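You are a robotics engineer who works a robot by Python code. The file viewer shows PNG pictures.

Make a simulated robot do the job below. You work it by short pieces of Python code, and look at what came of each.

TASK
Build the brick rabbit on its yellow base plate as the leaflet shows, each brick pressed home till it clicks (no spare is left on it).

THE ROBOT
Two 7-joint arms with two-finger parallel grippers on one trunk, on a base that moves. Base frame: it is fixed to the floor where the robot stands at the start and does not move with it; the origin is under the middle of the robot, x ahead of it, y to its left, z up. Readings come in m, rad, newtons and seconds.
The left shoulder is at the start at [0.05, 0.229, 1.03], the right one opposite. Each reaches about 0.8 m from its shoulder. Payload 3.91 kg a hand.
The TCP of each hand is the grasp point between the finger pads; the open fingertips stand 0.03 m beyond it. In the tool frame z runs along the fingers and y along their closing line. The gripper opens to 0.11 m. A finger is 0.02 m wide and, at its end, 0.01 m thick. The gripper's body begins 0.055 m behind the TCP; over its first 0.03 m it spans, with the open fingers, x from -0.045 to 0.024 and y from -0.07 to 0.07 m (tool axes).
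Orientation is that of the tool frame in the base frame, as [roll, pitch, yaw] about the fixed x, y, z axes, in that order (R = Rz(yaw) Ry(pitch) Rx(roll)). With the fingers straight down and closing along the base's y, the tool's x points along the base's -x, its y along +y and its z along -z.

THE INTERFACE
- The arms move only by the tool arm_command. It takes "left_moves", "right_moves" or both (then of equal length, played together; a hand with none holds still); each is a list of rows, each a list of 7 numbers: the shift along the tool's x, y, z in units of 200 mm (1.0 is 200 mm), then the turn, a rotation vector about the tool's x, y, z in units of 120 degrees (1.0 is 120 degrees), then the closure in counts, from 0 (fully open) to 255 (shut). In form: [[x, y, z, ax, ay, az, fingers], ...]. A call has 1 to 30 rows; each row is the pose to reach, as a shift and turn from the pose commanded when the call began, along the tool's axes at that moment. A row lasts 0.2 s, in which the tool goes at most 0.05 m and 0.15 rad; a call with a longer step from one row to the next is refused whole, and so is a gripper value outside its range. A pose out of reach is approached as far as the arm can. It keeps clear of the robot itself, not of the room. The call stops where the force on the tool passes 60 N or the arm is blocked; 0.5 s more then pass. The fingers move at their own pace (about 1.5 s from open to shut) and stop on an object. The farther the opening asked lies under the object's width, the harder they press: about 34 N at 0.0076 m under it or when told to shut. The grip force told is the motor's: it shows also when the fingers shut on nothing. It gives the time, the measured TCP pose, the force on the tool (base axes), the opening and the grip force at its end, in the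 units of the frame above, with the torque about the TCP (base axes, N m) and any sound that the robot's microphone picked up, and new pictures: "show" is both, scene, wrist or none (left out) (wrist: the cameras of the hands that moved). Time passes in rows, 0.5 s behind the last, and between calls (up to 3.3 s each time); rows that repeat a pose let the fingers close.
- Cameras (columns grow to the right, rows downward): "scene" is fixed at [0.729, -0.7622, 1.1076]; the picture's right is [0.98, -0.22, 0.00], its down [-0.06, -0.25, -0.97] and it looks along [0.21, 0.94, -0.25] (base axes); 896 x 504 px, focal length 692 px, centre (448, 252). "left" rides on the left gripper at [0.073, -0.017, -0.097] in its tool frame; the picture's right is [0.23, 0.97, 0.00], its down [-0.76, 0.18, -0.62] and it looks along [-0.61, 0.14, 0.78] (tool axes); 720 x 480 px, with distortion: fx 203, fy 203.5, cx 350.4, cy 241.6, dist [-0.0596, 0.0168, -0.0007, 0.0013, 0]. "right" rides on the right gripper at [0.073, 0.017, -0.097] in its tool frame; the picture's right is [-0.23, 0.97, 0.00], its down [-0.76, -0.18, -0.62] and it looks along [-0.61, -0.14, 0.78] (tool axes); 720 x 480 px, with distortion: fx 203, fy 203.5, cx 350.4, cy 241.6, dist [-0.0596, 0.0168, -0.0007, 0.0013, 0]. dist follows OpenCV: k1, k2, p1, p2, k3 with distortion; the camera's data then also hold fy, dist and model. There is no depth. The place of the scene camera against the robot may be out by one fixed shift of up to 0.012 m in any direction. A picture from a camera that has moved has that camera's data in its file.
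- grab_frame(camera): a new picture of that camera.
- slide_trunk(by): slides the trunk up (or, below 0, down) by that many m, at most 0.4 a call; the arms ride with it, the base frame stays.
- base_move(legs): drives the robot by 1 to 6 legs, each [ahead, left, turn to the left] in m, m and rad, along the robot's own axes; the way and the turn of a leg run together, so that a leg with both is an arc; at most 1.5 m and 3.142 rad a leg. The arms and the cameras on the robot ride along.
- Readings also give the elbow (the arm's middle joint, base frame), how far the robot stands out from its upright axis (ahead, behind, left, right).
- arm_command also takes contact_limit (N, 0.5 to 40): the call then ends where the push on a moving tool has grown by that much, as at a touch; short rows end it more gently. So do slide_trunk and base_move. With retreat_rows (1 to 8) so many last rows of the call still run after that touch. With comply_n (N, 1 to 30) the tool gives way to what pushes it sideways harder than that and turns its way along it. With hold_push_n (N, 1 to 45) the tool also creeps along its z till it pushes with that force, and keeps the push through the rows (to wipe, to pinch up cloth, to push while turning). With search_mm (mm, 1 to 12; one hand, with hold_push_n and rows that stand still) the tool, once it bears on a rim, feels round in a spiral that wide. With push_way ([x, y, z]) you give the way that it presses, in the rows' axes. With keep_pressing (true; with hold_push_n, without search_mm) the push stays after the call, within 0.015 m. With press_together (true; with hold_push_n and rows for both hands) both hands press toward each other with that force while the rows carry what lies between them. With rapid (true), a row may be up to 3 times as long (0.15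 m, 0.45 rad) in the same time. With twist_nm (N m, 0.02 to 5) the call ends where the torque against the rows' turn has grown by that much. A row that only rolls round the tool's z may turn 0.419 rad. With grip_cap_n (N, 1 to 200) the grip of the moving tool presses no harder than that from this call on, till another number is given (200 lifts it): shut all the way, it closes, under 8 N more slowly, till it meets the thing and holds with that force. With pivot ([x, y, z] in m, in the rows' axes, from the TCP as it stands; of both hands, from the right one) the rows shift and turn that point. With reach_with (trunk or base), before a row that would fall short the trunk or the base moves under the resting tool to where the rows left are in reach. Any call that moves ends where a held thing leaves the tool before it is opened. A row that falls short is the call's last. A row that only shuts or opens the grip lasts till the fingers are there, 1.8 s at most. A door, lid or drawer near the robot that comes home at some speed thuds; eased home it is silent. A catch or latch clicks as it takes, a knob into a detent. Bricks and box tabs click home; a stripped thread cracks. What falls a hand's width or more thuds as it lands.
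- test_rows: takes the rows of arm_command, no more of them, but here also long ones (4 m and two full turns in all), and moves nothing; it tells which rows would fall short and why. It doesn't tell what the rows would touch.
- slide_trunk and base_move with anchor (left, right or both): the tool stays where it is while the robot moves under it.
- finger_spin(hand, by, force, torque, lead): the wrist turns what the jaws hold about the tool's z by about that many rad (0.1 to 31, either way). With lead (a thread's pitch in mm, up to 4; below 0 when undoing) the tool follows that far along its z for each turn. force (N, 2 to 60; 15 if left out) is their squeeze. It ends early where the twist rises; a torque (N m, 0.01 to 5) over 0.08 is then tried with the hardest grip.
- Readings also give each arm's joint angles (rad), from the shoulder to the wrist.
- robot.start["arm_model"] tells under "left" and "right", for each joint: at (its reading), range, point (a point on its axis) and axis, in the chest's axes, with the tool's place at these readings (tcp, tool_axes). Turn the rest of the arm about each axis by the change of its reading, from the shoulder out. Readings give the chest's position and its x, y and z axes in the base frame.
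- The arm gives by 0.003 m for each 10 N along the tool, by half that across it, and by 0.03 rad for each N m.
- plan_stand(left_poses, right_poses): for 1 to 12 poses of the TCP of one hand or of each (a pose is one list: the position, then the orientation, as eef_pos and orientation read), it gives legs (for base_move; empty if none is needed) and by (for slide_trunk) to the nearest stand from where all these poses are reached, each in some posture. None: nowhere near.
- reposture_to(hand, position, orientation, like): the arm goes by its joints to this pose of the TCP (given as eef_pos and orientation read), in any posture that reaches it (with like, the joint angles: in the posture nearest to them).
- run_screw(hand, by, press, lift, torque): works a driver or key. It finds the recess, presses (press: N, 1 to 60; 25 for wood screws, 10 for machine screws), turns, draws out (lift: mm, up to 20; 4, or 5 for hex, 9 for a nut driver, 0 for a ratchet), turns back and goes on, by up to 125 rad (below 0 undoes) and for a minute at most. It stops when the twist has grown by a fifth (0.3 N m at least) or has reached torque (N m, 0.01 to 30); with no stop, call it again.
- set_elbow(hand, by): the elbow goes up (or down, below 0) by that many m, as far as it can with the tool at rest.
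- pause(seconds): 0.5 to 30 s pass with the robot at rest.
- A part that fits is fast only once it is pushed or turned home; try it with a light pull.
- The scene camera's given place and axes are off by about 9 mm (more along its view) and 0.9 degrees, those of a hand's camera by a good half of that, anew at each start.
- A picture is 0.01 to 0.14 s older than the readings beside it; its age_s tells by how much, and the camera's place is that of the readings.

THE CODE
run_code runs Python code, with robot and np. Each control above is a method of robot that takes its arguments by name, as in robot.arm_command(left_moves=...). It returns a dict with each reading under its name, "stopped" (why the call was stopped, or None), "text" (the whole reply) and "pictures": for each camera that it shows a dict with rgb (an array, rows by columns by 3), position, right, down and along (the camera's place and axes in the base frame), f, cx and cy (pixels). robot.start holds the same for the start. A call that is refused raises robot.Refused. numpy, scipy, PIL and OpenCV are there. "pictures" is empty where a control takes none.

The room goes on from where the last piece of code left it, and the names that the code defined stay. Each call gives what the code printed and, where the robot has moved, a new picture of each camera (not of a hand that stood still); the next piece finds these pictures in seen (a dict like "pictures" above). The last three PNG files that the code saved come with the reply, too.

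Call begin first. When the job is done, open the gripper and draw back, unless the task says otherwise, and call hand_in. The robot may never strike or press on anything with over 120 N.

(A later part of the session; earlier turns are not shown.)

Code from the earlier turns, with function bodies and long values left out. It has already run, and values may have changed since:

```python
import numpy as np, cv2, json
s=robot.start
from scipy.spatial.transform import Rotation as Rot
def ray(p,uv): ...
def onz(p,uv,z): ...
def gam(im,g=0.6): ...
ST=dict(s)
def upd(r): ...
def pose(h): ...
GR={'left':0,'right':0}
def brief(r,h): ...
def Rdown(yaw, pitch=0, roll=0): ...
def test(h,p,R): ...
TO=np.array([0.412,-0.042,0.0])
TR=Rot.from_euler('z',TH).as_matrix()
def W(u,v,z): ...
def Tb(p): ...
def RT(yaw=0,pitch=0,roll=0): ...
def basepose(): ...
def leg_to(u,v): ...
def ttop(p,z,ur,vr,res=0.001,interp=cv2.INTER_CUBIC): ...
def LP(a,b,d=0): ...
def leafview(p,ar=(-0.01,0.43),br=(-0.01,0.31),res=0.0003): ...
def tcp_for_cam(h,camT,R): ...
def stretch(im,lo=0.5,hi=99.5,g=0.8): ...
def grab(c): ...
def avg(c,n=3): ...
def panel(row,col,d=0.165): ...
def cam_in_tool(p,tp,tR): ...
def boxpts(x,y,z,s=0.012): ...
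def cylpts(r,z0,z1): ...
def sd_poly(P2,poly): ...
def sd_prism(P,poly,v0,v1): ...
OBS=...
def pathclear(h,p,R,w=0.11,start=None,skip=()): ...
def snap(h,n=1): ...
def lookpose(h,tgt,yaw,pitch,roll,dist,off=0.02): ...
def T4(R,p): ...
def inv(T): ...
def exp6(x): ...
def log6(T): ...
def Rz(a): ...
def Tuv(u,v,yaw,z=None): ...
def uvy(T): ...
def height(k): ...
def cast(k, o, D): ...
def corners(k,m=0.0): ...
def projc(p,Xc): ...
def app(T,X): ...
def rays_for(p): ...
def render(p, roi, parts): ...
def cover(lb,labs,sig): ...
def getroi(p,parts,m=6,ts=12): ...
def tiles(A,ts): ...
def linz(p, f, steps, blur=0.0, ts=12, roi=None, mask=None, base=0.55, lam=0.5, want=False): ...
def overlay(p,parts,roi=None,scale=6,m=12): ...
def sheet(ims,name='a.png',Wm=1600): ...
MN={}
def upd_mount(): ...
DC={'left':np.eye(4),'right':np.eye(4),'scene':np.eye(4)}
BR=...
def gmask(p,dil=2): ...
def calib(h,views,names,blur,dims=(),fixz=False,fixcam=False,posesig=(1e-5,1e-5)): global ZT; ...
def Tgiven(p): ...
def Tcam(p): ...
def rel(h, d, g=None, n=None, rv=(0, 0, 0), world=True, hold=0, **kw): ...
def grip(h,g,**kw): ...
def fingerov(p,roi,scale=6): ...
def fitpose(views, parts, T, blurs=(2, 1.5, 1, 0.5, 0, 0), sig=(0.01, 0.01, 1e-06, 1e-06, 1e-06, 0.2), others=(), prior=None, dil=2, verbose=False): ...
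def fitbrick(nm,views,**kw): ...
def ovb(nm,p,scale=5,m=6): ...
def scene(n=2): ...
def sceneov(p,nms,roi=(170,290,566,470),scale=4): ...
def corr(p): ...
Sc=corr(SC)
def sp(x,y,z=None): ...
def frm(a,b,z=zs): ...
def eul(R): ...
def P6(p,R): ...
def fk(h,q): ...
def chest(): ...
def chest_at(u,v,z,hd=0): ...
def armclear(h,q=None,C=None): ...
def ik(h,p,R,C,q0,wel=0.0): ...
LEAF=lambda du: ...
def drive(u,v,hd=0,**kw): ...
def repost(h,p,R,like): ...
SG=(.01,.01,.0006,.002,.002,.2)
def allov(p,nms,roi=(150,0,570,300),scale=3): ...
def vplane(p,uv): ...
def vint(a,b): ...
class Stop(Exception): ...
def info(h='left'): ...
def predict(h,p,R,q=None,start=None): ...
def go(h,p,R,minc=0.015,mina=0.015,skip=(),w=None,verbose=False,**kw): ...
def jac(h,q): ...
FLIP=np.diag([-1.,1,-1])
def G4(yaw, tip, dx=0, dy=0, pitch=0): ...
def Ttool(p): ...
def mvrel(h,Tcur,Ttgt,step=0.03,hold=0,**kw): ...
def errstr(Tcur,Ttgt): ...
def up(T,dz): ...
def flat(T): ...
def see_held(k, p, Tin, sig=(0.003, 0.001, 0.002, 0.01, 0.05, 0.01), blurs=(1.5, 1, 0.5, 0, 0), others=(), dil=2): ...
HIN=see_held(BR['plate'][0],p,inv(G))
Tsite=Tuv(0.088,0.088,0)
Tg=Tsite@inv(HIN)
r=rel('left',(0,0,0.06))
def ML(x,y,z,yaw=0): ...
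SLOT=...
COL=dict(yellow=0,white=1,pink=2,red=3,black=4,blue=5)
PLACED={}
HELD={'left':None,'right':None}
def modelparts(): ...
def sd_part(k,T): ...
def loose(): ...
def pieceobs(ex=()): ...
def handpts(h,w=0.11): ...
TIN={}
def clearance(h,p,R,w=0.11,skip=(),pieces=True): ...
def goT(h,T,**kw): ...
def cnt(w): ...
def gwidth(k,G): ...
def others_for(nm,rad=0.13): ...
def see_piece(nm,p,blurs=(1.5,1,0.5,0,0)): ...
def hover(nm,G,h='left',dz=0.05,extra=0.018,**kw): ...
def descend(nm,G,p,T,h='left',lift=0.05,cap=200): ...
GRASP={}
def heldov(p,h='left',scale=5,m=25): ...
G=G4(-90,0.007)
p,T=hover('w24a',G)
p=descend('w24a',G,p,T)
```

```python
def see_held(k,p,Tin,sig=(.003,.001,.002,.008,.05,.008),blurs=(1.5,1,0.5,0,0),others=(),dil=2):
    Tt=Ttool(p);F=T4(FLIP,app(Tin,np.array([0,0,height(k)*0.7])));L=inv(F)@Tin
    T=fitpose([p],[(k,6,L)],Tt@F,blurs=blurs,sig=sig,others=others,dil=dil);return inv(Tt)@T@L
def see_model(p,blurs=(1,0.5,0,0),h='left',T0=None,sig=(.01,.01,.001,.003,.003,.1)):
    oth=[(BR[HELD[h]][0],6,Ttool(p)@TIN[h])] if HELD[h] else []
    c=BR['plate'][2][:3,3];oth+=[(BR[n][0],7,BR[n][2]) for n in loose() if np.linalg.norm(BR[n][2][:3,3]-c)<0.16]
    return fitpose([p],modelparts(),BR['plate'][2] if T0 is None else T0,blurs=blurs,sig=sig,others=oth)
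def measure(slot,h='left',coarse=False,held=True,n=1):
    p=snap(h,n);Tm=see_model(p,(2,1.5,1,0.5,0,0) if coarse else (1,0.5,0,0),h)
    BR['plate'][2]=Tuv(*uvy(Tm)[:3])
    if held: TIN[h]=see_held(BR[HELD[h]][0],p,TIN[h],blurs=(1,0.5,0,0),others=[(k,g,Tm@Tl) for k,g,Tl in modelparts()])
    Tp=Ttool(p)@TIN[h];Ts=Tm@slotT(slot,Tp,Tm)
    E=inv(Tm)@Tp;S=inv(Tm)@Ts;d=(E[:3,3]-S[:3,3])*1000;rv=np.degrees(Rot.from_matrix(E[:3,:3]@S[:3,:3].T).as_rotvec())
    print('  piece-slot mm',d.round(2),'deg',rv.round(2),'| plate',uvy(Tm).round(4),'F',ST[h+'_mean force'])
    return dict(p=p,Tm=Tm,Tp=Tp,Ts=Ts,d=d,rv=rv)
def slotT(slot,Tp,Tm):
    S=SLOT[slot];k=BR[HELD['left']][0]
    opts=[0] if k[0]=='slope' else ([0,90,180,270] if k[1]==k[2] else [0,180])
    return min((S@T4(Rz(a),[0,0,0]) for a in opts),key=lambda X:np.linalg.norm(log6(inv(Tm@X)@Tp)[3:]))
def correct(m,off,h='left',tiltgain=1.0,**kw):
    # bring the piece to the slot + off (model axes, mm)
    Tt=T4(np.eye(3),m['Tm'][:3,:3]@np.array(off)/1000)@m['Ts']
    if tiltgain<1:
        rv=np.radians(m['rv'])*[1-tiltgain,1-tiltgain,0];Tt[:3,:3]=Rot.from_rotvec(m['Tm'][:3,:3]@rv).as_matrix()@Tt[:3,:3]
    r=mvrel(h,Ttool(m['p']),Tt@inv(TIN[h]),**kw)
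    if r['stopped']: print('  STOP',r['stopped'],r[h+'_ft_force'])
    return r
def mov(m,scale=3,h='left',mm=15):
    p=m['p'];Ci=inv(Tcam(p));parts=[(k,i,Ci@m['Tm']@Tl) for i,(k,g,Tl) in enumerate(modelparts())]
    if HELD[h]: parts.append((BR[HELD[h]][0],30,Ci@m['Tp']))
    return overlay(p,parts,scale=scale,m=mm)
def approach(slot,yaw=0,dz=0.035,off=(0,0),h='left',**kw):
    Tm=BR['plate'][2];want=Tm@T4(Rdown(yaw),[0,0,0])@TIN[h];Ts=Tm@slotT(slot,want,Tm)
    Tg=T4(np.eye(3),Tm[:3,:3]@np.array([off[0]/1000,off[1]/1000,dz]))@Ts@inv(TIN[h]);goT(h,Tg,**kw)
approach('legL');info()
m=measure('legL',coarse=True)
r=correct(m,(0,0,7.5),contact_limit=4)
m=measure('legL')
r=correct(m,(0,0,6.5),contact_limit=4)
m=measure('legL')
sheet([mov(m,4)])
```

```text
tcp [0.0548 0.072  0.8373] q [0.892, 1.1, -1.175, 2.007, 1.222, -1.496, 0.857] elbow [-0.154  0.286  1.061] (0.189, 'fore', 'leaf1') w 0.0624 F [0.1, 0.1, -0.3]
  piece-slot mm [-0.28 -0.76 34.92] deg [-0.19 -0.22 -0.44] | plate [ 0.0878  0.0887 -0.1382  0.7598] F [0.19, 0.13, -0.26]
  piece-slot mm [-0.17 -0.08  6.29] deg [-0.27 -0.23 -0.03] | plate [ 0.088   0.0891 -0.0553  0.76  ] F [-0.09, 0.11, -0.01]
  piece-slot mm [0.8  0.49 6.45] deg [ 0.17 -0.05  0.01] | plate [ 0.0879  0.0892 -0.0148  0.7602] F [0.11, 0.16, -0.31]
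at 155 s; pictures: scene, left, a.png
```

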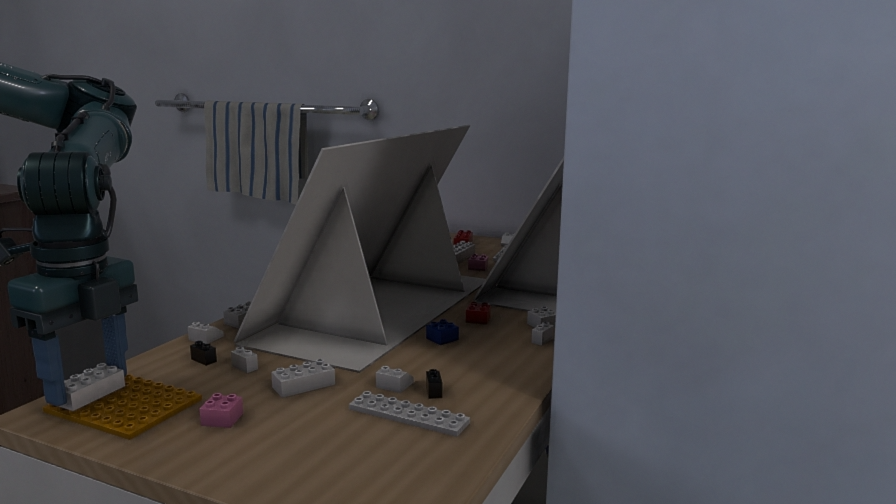

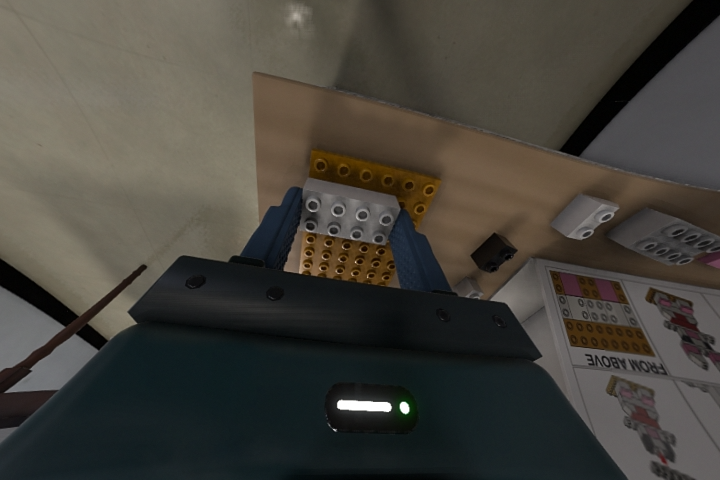

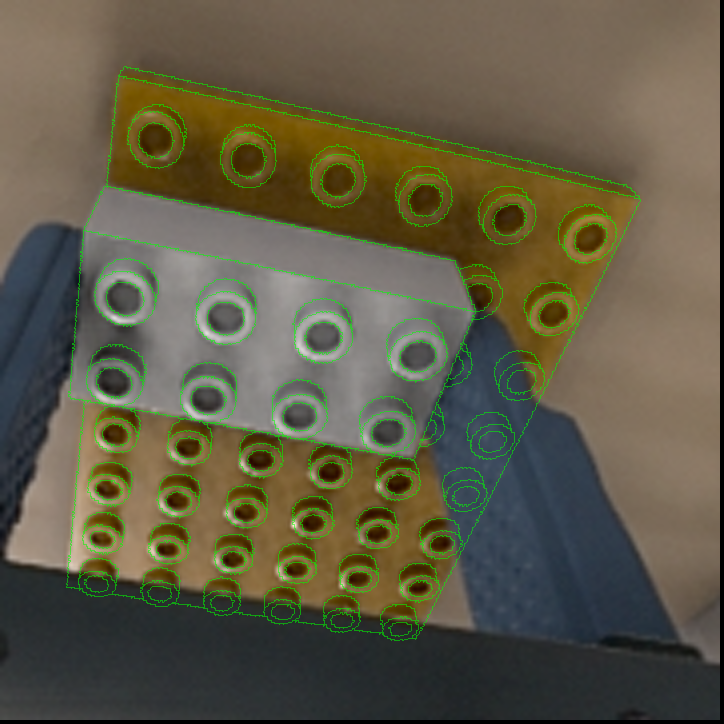

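```python
def shift(m,off,h='left',gain=1.0,**kw):
    d=m['Tm'][:3,:3]@((np.array(off)-m['d'])*gain/1000);Tc=Ttool(m['p']);r=mvrel(h,Tc,T4(np.eye(3),d)@Tc,**kw)
    if r['stopped']: print('  STOP',r['stopped'][:90],r[h+'_ft_force'])
    return r
for i in range(3):
    if np.abs(m['d'][:2]).max()<0.25: break
    r=shift(m,(0,0,5.8),contact_limit=4);m=measure('legL')
r=shift(m,(0,0,-0.5),step=0.0007,contact_limit=4);print(r['text'][:120]);brief(r,'left')
m=measure('legL')
```

```text
piece-slot mm [-0.21  0.01  6.32] deg [ 0.09 -0.   -0.04] | plate [ 0.0873  0.0891 -0.0614  0.7601] F [0.07, -0.51, -0.34]
  STOP stopped in row 7 (left hand): the force on the tool changed by as much as was asked; the c [-0.9, 0.2, 1.2]
time_s: 158.4
left_eef_pos: [0.5011, -0.0196, 0.8062]
left_orientation: [3.139, -0.012, 2.472]
left_ft_force: [-0.9, 0.2
left t 158.4 pos [0.5011, -0.0196, 0.8062] ori [3.139, -0.012, 2.472] F [-0.9, 0.2, 1.2] T [-0.01, -0.03, -0.01] w 0.0624 gf 33.5 stop stopped in row 7 (left hand): the force on the tool changed by as much as was asked; the commanded pose now lies on the row's line, as far along as the tool got
  piece-slot mm [0.52 0.11 3.31] deg [ 0.15 -0.06 -0.06] | plate [0.0872 0.089  0.0324 0.76  ] F [-0.52, -0.32, 0.15]
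at 159 s; pictures: scene, left
```

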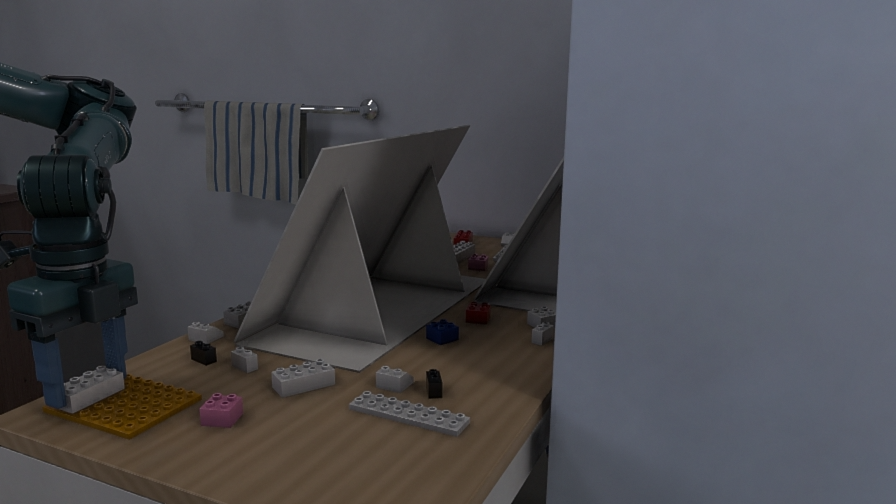

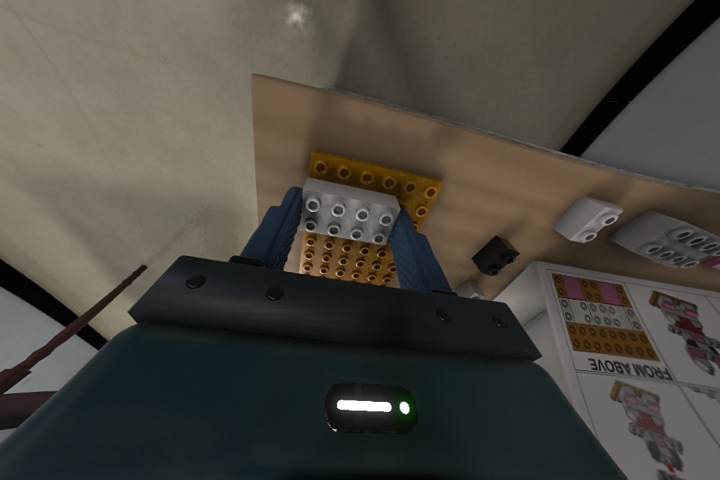

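```python
KNOWN=('time_s','left_','right_','trunk travel','robot x','stands out','chest ','left joints','right joints')
def extra(r): return [l for l in r['text'].split('\n') if not l.startswith(KNOWN)]
def push(F,n=8,h='left',**kw):
    r=upd(robot.arm_command(**{h+'_moves':[[0,0,0,0,0,0,GR[h]]]*n},hold_push_n=F,**kw))
    print('  push',F,'z %.4f'%r[h+'_eef_pos'][2],'F',r[h+'_ft_force'],r.get(h+'_mean force'),'T',r[h+'_torque'],'w',r[h+'_grip_width'],extra(r));return r
r=push(15);m=measure('legL')
```

```text
push 15 z 0.8057 F [-2.4, 3.3, 15.6] [-1.52, 3.31, 14.12] T [0.09, 0.06, 0.01] w 0.0624 []
  piece-slot mm [0.55 0.09 2.78] deg [ 0.16 -0.16 -0.08] | plate [0.0876 0.089  0.0352 0.7601] F [-1.97, 3.51, 15.53]
at 161 s; pictures: scene
```

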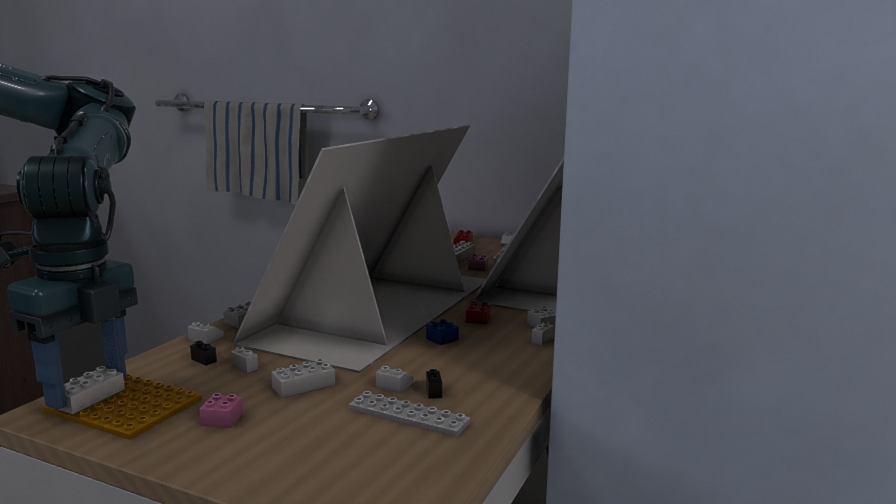

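```python
r=push(25);m=measure('legL')
if m['d'][2]>1: r=push(35);m=measure('legL')
```

```text
push 25 z 0.8034 F [-3.2, 7.1, 26.2] [-2.22, 4.98, 22.26] T [0.14, 0.09, -0.02] w 0.0624 []
  piece-slot mm [0.56 0.08 0.12] deg [ 0.3  -0.4  -0.08] | plate [0.0873 0.0893 0.0262 0.76  ] F [-2.35, 6.27, 25.83]
at 163 s; pictures: scene
```

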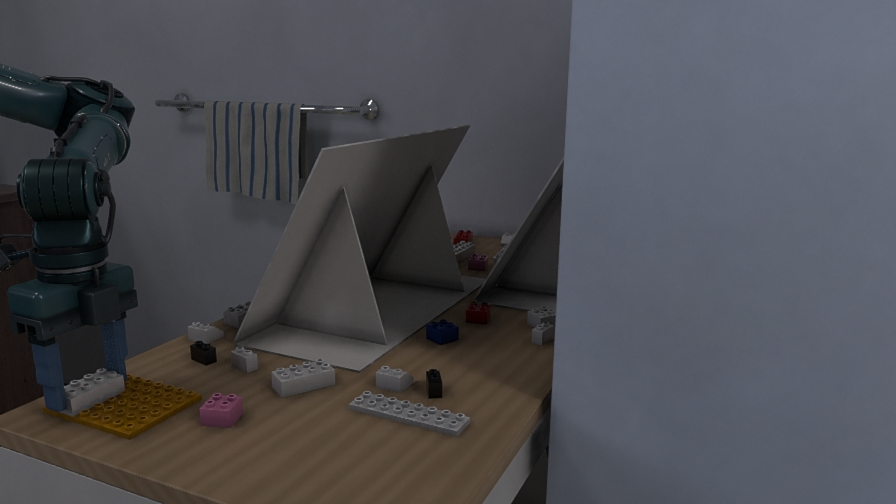

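```python
print(r['text']); print([k for k in r if k not in s]); print([k for k in ST if k not in s])
```

```text
time_s: 162.9
left_eef_pos: [0.5018, -0.0208, 0.8034]
left_orientation: [3.137, -0.01, 2.472]
left_ft_force: [-3.2, 7.1, 26.2]
left_mean force: [-2.22, 4.98, 22.26]
left_torque: [0.14, 0.09, -0.02]
left_grip_width: 0.0624
left_grasp_force: 34.4
left_joint angles: [0.834, 1.065, -1.203, 1.943, 1.155, -1.438, 0.845]
left_elbow: [0.4687, 0.2716, 1.0417]
right_eef_pos: [0.0417, -0.3964, 1.0005]
right_orientation: [3.142, -0.002, 2.471]
right_ft_force: [-0.4, -0.5, -0.3]
right_mean force: [-0.15, 0.02, -0.01]
right_torque: [0.01, -0.02, 0.02]
right_grip_width: 0.1096
right_grasp_force: 0.1
right_joint angles: [1.457, 1.513, -1.269, 2.508, -1.421, 1.693, -2.14]
right_elbow: [-0.2427, -0.473, 1.1493]
left joints allow a turn about the tool's z of: [3.84, -2.618]
trunk travel left (down, up): [-0.37, 0.133]
robot x, y, heading: [0.0245, -0.0023, -0.675]
stands out: [0.436, 0.295, 0.559, 0.6]
chest position: [0.0215, 0.0009, 1.1505]
chest axes: [[0.7816, -0.6237, 0.0022], [0.6237, 0.7816, 0.001], [-0.0023, 0.0006, 1.0]]
['left_mean force', 'right_mean force', "left joints allow a turn about the tool's z of"]
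["left joints allow a turn about the tool's z of", "right joints allow a turn about the tool's z of", 'left hand out of reach, approached as far as the arm can', 'left_mean force', 'right_mean force', 'stopped in row 13 (right hand)', 'stopped in row 6 (left hand)', 'stopped in row 7 (left hand)']
at 163 s; pictures: none, as the robot has not moved
```

```python
SOUNDS=[]
def upd(r):
    for k,v in r.items():
        if k!='pictures': ST[k]=v
    for l in extra(r):
        if not l.startswith('stopped in'): print('  >>',l); SOUNDS.append((r.get('time_s'),l))
    return r
r=push(35);m=measure('legL')
```

```text
>> heard: click
  push 35 z 0.8026 F [-2.6, 7.3, 34.6] [-2.15, 8.0, 33.54] T [0.17, 0.0, 0.01] w 0.0624 ['heard: click']
  piece-slot mm [0.51 0.1  0.11] deg [-0.01 -0.69  0.01] | plate [0.088  0.0894 0.013  0.7603] F [-2.18, 8.04, 34.1]
at 166 s; pictures: scene
```

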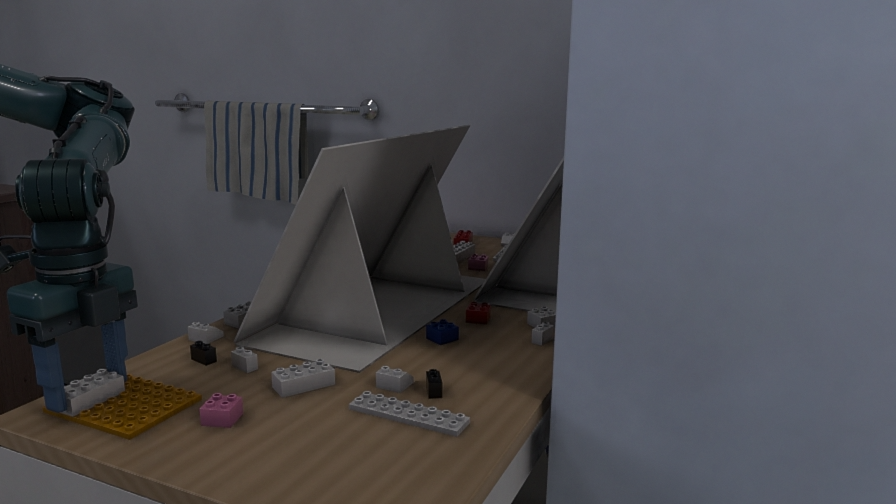

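```python
def release(slot,h='left',lift=0.05,opening=0.014):
    r=push(2,6,h)
    nm=HELD[h];w=gwidth(BR[nm][0],GRASP[h])
    r=grip(h,cnt(min(0.11,w+opening)));print('  opened',r[h+'_grip_width'],r[h+'_ft_force'])
    PLACED[slot]=nm;HELD[h]=None
    r=rel(h,(0,0,0.012),n=3,contact_limit=5)
    if r['stopped']: raise Stop(r['stopped'])
    r=rel(h,(0,0,lift-0.012))
    return check(slot,h)
def check(slot,h='left',p=None):
    p=snap(h) if p is None else p;Tm=see_model(p,(1.5,1,0.5,0,0),h);BR['plate'][2]=Tuv(*uvy(Tm)[:3])
    nm=PLACED[slot];oth=[(k,g,Tm@Tl) for k,g,Tl in modelparts() if Tl is not SLOT[slot]]
    T=fitpose([p],[(BR[nm][0],6,np.eye(4))],Tm@SLOT[slot],blurs=(1,0.5,0,0),sig=(.002,.002,.002,.03,.03,.03),others=oth)
    E=inv(Tm)@T;print('  seated check',slot,'mm',((E[:3,3]-SLOT[slot][:3,3])*1000).round(2),'deg',np.degrees(Rot.from_matrix(E[:3,:3]@SLOT[slot][:3,:3].T).as_rotvec()).round(2),'plate',uvy(Tm))
    return dict(p=p,Tm=Tm)
m=release('legL');info()
sheet([mov(m,5)])
```

```text
push 2 z 0.8027 F [-0.9, -0.2, 1.2] [-0.18, 1.66, 6.79] T [-0.05, -0.26, 0.02] w 0.0624 []
  opened 0.0782 [0.7, 0.3, -0.2]
  seated check legL mm [0.25 0.14 0.06] deg [ 0.38 -0.61  0.04] plate [ 0.0878  0.0884 -0.0504  0.76  ]
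tcp [0.0559 0.0718 0.8516] q [0.901, 1.098, -1.14, 2.019, 1.243, -1.546, 0.866] elbow [-0.149  0.287  1.061] (0.193, 'fore', 'leaf1') w 0.0782 F [1.0, 0.6, 0.4]
at 170 s; pictures: scene, left, a.png
```

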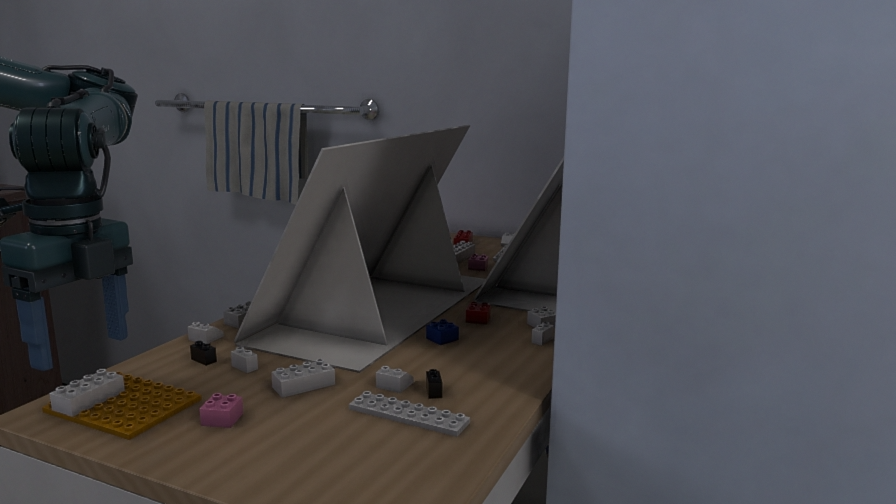

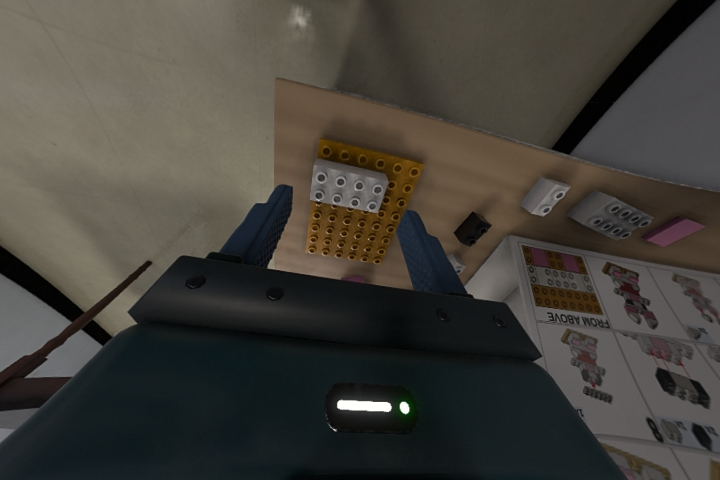

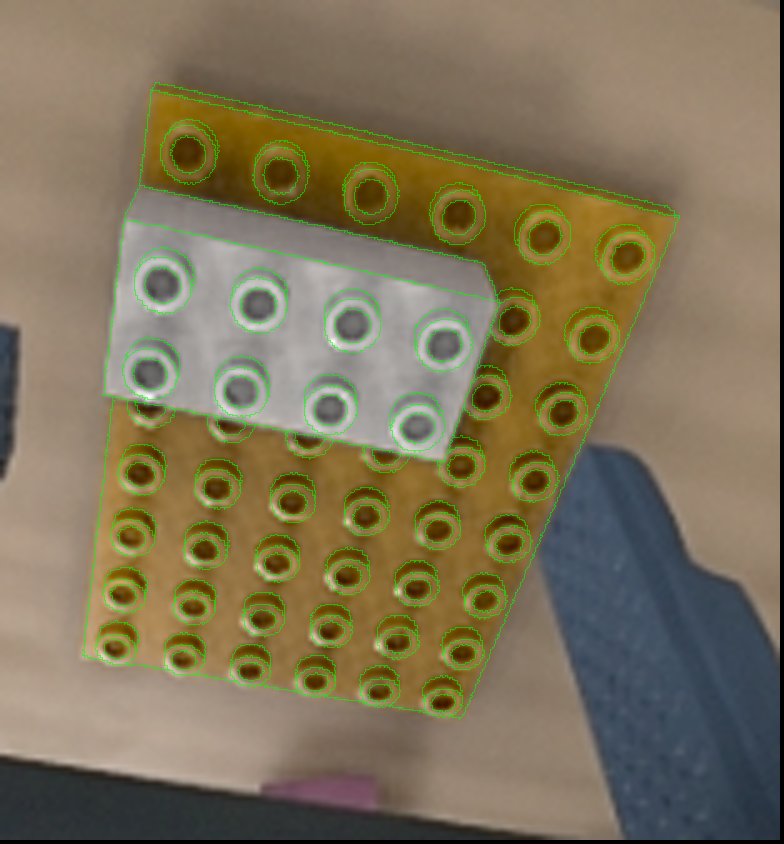

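```python
def dsafe(u,v,minc=0.02,**kw):
    b=basepose();d=TR@np.array([u-b[0],v-b[1],0]);n=int(max(2,np.linalg.norm(d)/0.025));best=(9,)
    for t in np.linspace(0,1,n+1)[1:]:
        C=chest();C[:3,3]+=d*t
        for h in('left','right'):
            p,R=pose(h)
            if h=='right' and Tb(p+d*t)[1]<-0.25 and Tb(C[:3,3])[1]<-0.1: continue
            best=min(best,clearance(h,p+d*t,R,ST[h+'_grip_width']),armclear(h,None,C),key=lambda x:x[0])
        uu,vv=b[:2]+(np.array([u,v])-b[:2])*t
        if uu>-0.30 and vv>-0.28 : raise Stop('base too near the unit')
    if best[0]<minc: raise Stop('drive clearance %s'%(best,))
    r=drive(u,v,**kw)
    if r['stopped']: raise Stop(r['stopped'])
    return r
r=go('left',W(0.05,0.10,0.96),RT(0,0))
dsafe(-0.33,-0.55);dsafe(0.33,-0.55);info()
r=go('left',W(0.60,-0.02,0.95),RT(45,10));info()
r=go('left',W(0.385,0.14,0.92),RT(90,15));info()
r=upd(robot.set_elbow(hand='left',by=0.10));info()
```

```text
base [-0.331 -0.55  -0.06 ] None [0.427, 0.295, 0.582, 0.6]
base [ 0.338 -0.551 -0.003] None [0.427, 0.295, 0.583, 0.599]
tcp [ 0.7153 -0.2396  0.9593] q [1.058, 1.216, -0.983, 2.098, 1.475, -1.744, 0.827] elbow [ 0.503 -0.036  1.095] (0.27, 'upper', 'back') w 0.0782 F [0.0, 0.6, 0.5]
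tcp [ 0.5996 -0.0214  0.9497] q [0.906, 2.053, -1.183, 2.105, 1.576, -1.127, 0.927] elbow [ 0.29  -0.039  1.232] (0.288, 'fore', 'back') w 0.0782 F [-0.8, -0.1, 1.0]
tcp [0.3853 0.14   0.9204] q [1.012, 2.379, -1.698, 1.778, 1.637, -0.843, 1.007] elbow [ 0.204 -0.093  1.262] (0.185, 'fore', 'back') w 0.0782 F [-0.6, -0.9, -0.3]
tcp [0.3859 0.1401 0.9205] q [0.265, 2.334, -1.607, 1.78, 2.436, -0.353, 0.581] elbow [ 0.334 -0.086  1.341] (0.184, 'fore', 'back') w 0.0782 F [0.1, -0.1, -0.2]
at 184 s; pictures: scene, right, left
```

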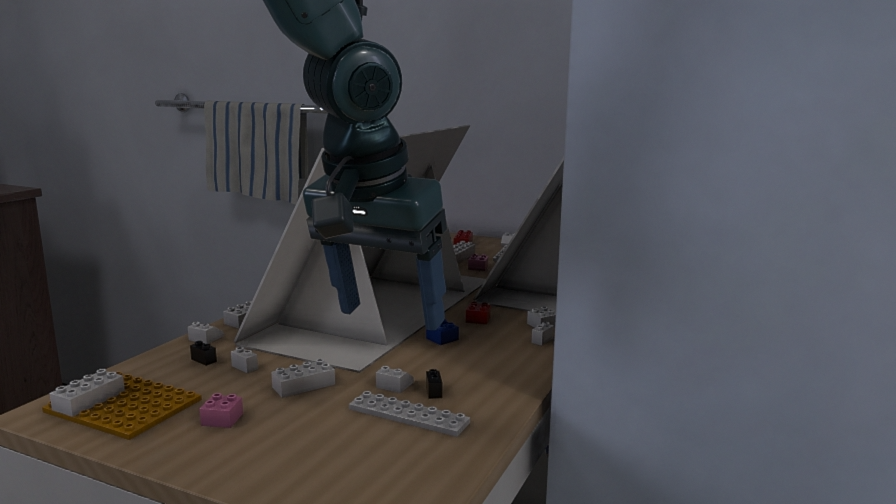

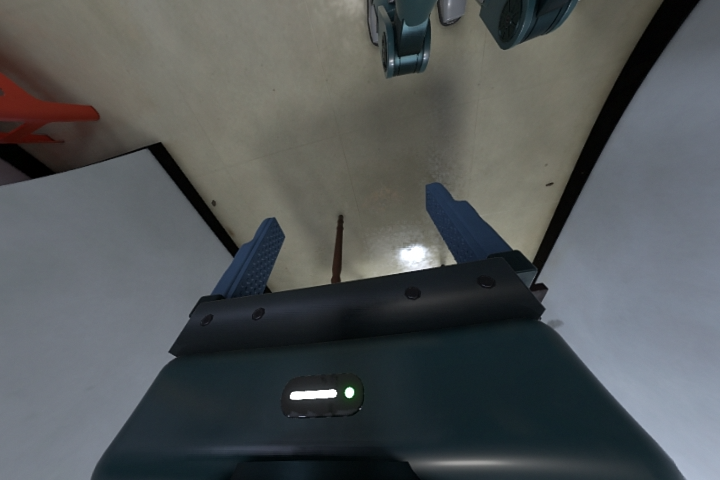

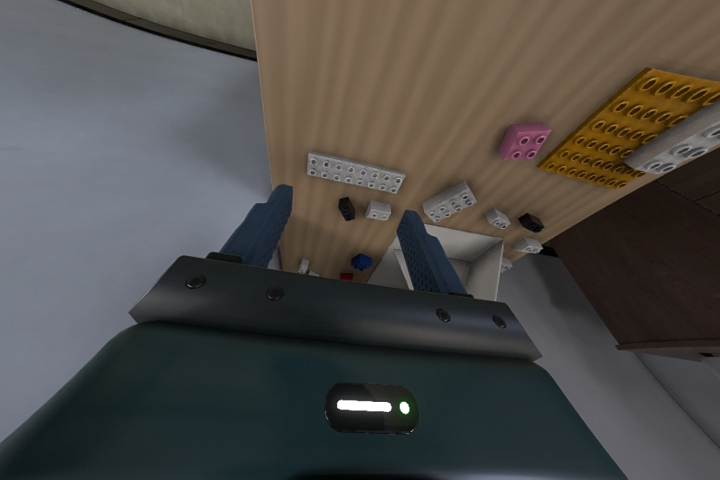

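```python
r=upd(robot.set_elbow(hand='left',by=-0.04));info()
dsafe(0.335,-0.295);info()
def options(nm,yaws,pitches,tip=0.006,extra=0.016,h='left',rolls=(0,)):
    for y in yaws:
        for pi in pitches:
            G=G4(y,tip,pitch=pi);T=BR[nm][2]@G;w=gwidth(BR[nm][0],G)+extra
            c=clearance(h,T[:3,3],T[:3,:3],w,skip=(nm,('f','table')));c2=clearance(h,T[:3,3],T[:3,:3],w,skip=(nm,('f','table')),pieces=False);a,q=predict(h,T[:3,3],T[:3,:3])
            print(nm,'yaw',y,'(%.0f)'%(uvy(BR[nm][2])[2]+y),'pitch',pi,c,c2,a,q.round(2),test(h,T[:3,3],T[:3,:3])[:60])
options('r22',(0,),(0,10,20))
options('w12b',(0,-90),(0,15,30))
options('w22b',(0,90),(15,30,40))
```

```text
tcp [0.3856 0.1401 0.9205] q [0.703, 2.356, -1.663, 1.78, 1.861, -0.623, 0.948] elbow [ 0.25  -0.09   1.304] (0.183, 'fore', 'back') w 0.0782 F [0.6, -0.4, -0.6]
base [ 0.331 -0.297 -0.289] None [0.312, 0.295, 0.719, 0.599]
tcp [0.384  0.3939 0.9217] q [0.703, 2.356, -1.663, 1.78, 1.864, -0.621, 0.946] elbow [0.251 0.166 1.301] (0.066, 'fore', 'back') w 0.0782 F [0.9, 0.6, -0.2]
r22 yaw 0 (103) pitch 0 (0.0014, 'body', 'leaf1') (0.0014, 'body', 'leaf1') (0.041, 'fore', 'leaf1') [ 1.79  1.8  -2.88  0.52  2.59 -1.07  0.26] every row is in reach
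r22 yaw 0 (103) pitch 10 (0.005, 'body', 'leaf1') (0.005, 'body', 'leaf1') (0.041, 'fore', 'leaf1') [ 1.3   1.91 -2.36  0.92  2.33 -0.73  0.51] every row is in reach
r22 yaw 0 (103) pitch 20 (0.0084, 'body', 'leaf1') (0.0084, 'body', 'leaf1') (0.047, 'fore', 'leaf1') [ 1.05  1.94 -2.23  1.16  2.09 -0.44  0.83] every row is in reach
w12b yaw 0 (79) pitch 0 (-0.0087, 'body', 'back') (-0.0087, 'body', 'back') (0.017, 'fore', 'back') [ 1.11  1.75 -2.1   0.91  2.38 -0.91  0.22] every row is in reach
w12b yaw 0 (79) pitch 15 (-0.0043, 'body', 'back') (-0.0043, 'body', 'back') (0.028, 'fore', 'back') [ 0.95  1.9  -1.97  1.28  2.02 -0.52  0.59] every row is in reach
w12b yaw 0 (79) pitch 30 (0.0002, 'body', 'back') (0.0002, 'body', 'back') (0.038, 'fore', 'back') [ 0.75  1.92 -1.93  1.5   0.9  -0.25  1.78] every row is in reach
w12b yaw -90 (-11) pitch 0 (0.0075, 'f', 'w22b') (0.015, 'body', 'back') (0.017, 'fore', 'back') [ 1.4   1.79 -2.25  0.91  2.2  -0.97 -1.29] every row is in reach
w12b yaw -90 (-11) pitch 15 (0.0031, 'f', 'w22b') (0.0223, 'body', 'leaf2') (0.041, 'fore', 'leaf1') [ 1.84  1.95 -2.38  0.81  2.2  -1.07 -1.51] every row is in reach
w12b yaw -90 (-11) pitch 30 (-0.0009, 'f', 'w22b') (0.0071, 'cam', 'leaf1') (-0.006, 'fore', 'leaf1') [ 2.19  2.05 -2.38  0.59  2.18 -1.25 -1.74] every row is in reach
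w22b yaw 0 (53) pitch 15 (0.0003, 'body', 'leaf2') (0.0003, 'body', 'leaf2') (0.043, 'fore', 'leaf2') [ 1.59  1.85 -2.44  0.82  2.34 -0.74 -0.38] every row is in reach
w22b yaw 0 (53) pitch 30 (0.0019, 'f', 'w12b') (0.0168, 'f', 'leaf2') (0.019, 'fore', 'leaf1') [ 1.65  2.07 -2.33  1.08  2.08 -0.44 -0.29] every row is in reach
w22b yaw 0 (53) pitch 40 (-0.0017, 'f', 'w12b') (0.0176, 'f', 'leaf2') (-0.016, 'fore', 'leaf1') [ 1.79  2.21 -2.33  1.17  1.9  -0.29 -0.27] every row is in reach
w22b yaw 90 (143) pitch 15 (-0.0583, 'cam', 'back') (-0.0583, 'cam', 'back') (-0.011, 'fore', 'back') [ 0.65  1.56 -1.81  0.64  2.33 -0.92  1.41] every row is in reach
w22b yaw 90 (143) pitch 30 (-0.0818, 'cam', 'back') (-0.0818, 'cam', 'back') (-0.054, 'fore', 'back') [ 0.41  1.56 -1.43  0.81  1.75 -0.94  1.85] every row is in reach
w22b yaw 90 (143) pitch 40 (-0.0932, 'wrist', 'back') (-0.0932, 'wrist', 'back') (-0.079, 'fore', 'back') [ 0.32  1.51 -1.26  0.84  1.44 -1.05  2.05] every row is in reach
at 188 s; pictures: scene, right, left
```

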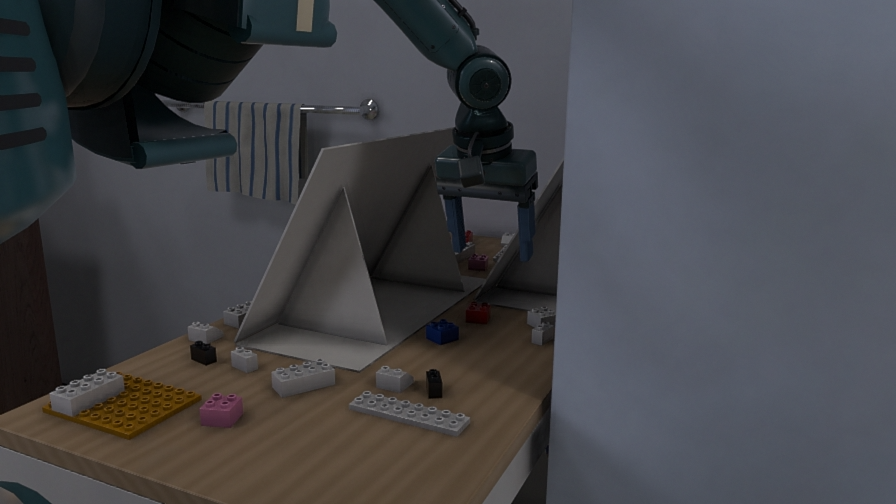

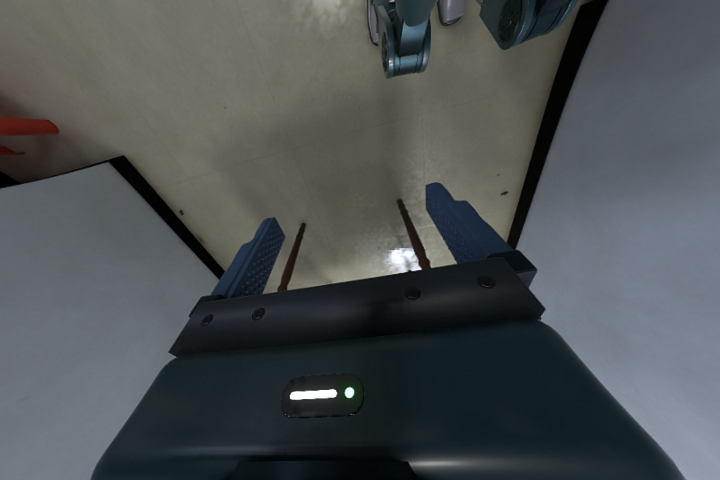

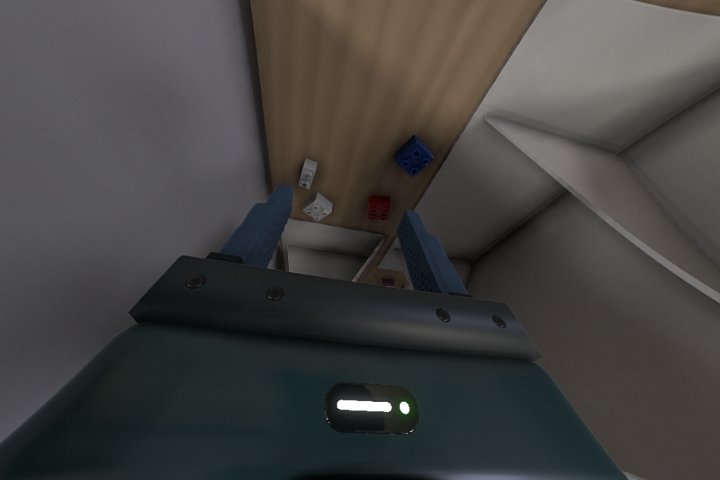

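```python
v_=ray(Sc,(344,187))@TR;o_=Tb(Sc['position']);print('apex',o_+v_*(0.363-o_[1])/v_[1])
p=snap('left');Pq=corr(p)
print('leaf2 corner',Tb(onz(Pq,(384,234),0.762)),'strut foot',Tb(onz(Pq,(485,117),0.762)))
def leafobs(du,v0,v1):
    sh=[(0.071+du,0.76),(0.081+du,0.76),(0.235+du,1.027),(0.223+du,1.027)];tri_=[(0.075+du,0.76),(0.258+du,0.76),(0.205+du,0.98)];bs=[(0.072+du,0.75),(0.271+du,0.75),(0.271+du,0.763),(0.072+du,0.763)]
    return lambda P:np.minimum.reduce([sd_prism(P,sh,v0,v1),sd_prism(P,tri_,v0+0.088,v0+0.098),sd_prism(P,tri_,v1-0.098,v1-0.088),sd_prism(P,bs,v0,v1)])
OBS['leaf1']=leafobs(0,0.269,0.695);OBS['leaf2']=leafobs(0.213,0.574,0.998)
for n in ['b22','r22','w12b','w22b']: print(n,fitbrick(n,[p],blurs=(1.5,1,0.5,0,0)))
G=G4(-90,0.007)
r=go('left',W(0.40,0.43,0.88),RT(35,5),g=cnt(0.046));info()
p,T=hover('w12b',G,dz=0.045,extra=0.014,minc=0.01,mina=0.01);info()
sheet([allov(p,['w12b','w22b'],(220,60,500,300),4)])
```

```text
apex [0.1959 0.363  0.9654]
leaf2 corner [0.2897 0.5709 0.762 ] strut foot [0.2526 0.3566 0.762 ]
b22 [ 0.3095  0.4129 64.8463  0.76  ]
r22 [  0.3233   0.5039 103.7372   0.76  ]
w12b [ 0.4323  0.469  79.1179  0.76  ]
w22b [ 0.4149  0.5255 53.4669  0.76  ]
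tcp [0.4016 0.4305 0.8787] q [1.108, 2.159, -1.803, 1.384, 2.025, -0.951, -0.33] elbow [0.242 0.202 1.214] (0.064, 'fore', 'back') w 0.0465 F [0.1, 0.3, 0.2]
grasp clearance (0.0079, 'f', 'w22b')
w12b was [ 0.4323  0.469  79.1179  0.76  ] now [ 0.4316  0.471  79.0409  0.7598]
tcp [0.4319 0.4687 0.8422] q [1.271, 1.899, -1.946, 1.03, 2.03, -1.077, -1.192] elbow [0.304 0.232 1.165] (0.019, 'fore', 'back') w 0.0465 F [0.7, 0.3, -0.2]
at 193 s; pictures: scene, left, a.png
```

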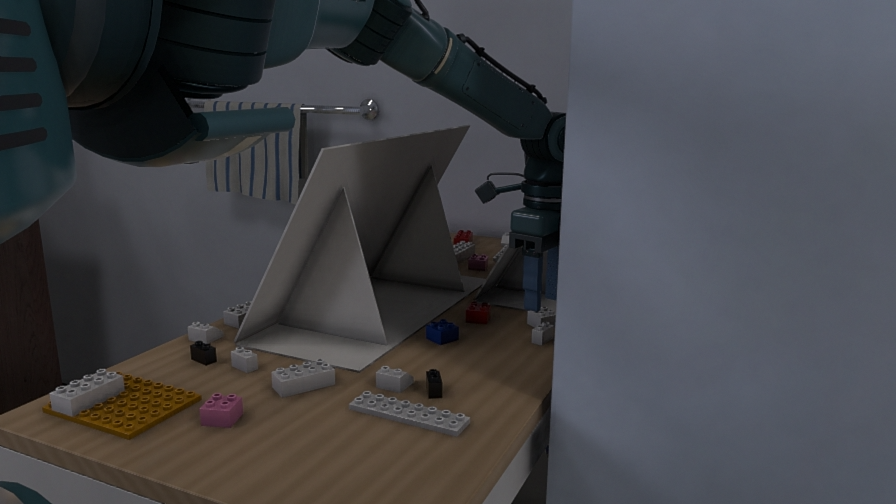

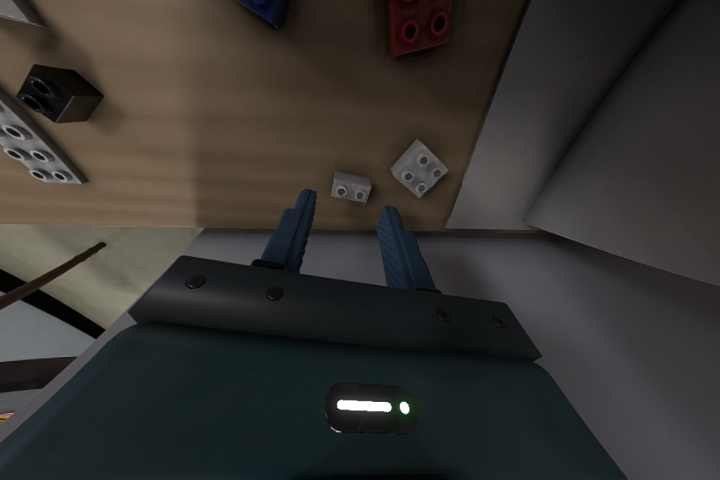

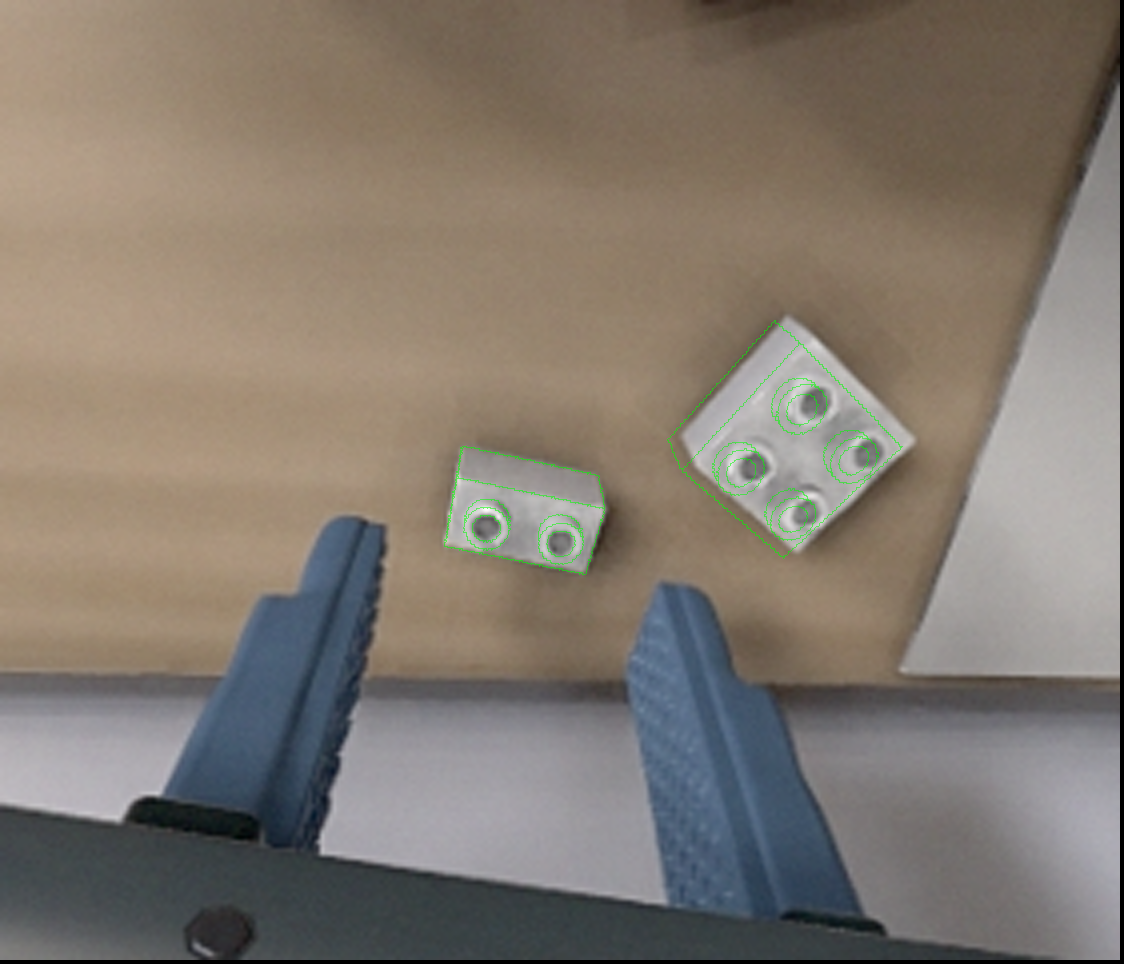

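```python
print(fitbrick('w22b',[p],blurs=(1.5,1,0.5,0,0)))
p=descend('w12b',G,p,T,lift=0.045);info()
r=go('left',W(0.39,0.40,0.88),RT(20,0),minc=0.01,mina=0.01);info()
dsafe(0.31,-0.58);info()
```

```text
[ 0.4137  0.5282 53.9579  0.76  ]
  pick err d(mm) [ 0.28 -0.14 -7.61] rot(deg) [-0.42  0.14 -0.42]
  pick err d(mm) [ 0.51 -0.34 -0.72] rot(deg) [ 0.27 -0.15  0.63]
  gripped 0.0303 34.8 [0.3, 0.4, 0.7]
  in hand (piece frame) mm [ 0.28 -0.4  -1.35] deg [ 1.72  0.09 -0.34] None
tcp [0.4333 0.4705 0.8395] q [1.283, 1.888, -1.963, 1.007, 2.053, -1.075, -1.21] elbow [0.308 0.236 1.165] (0.019, 'fore', 'back') w 0.0303 F [0.2, 0.4, 0.6]
tcp [0.3889 0.4008 0.8813] q [1.082, 2.203, -1.78, 1.491, 1.96, -1.019, -0.501] elbow [0.238 0.195 1.224] (0.061, 'fore', 'back') w 0.0303 F [0.6, -0.3, 0.1]
base [ 0.312 -0.579 -0.117] None [0.311, 0.295, 0.759, 0.599]
tcp [0.3698 0.1171 0.8817] q [1.084, 2.201, -1.78, 1.489, 1.96, -1.019, -0.504] elbow [ 0.212 -0.089  1.226] (0.159, 'fore', 'leaf1') w 0.0303 F [0.1, -0.6, 0.2]
at 205 s; pictures: scene, right, left
```

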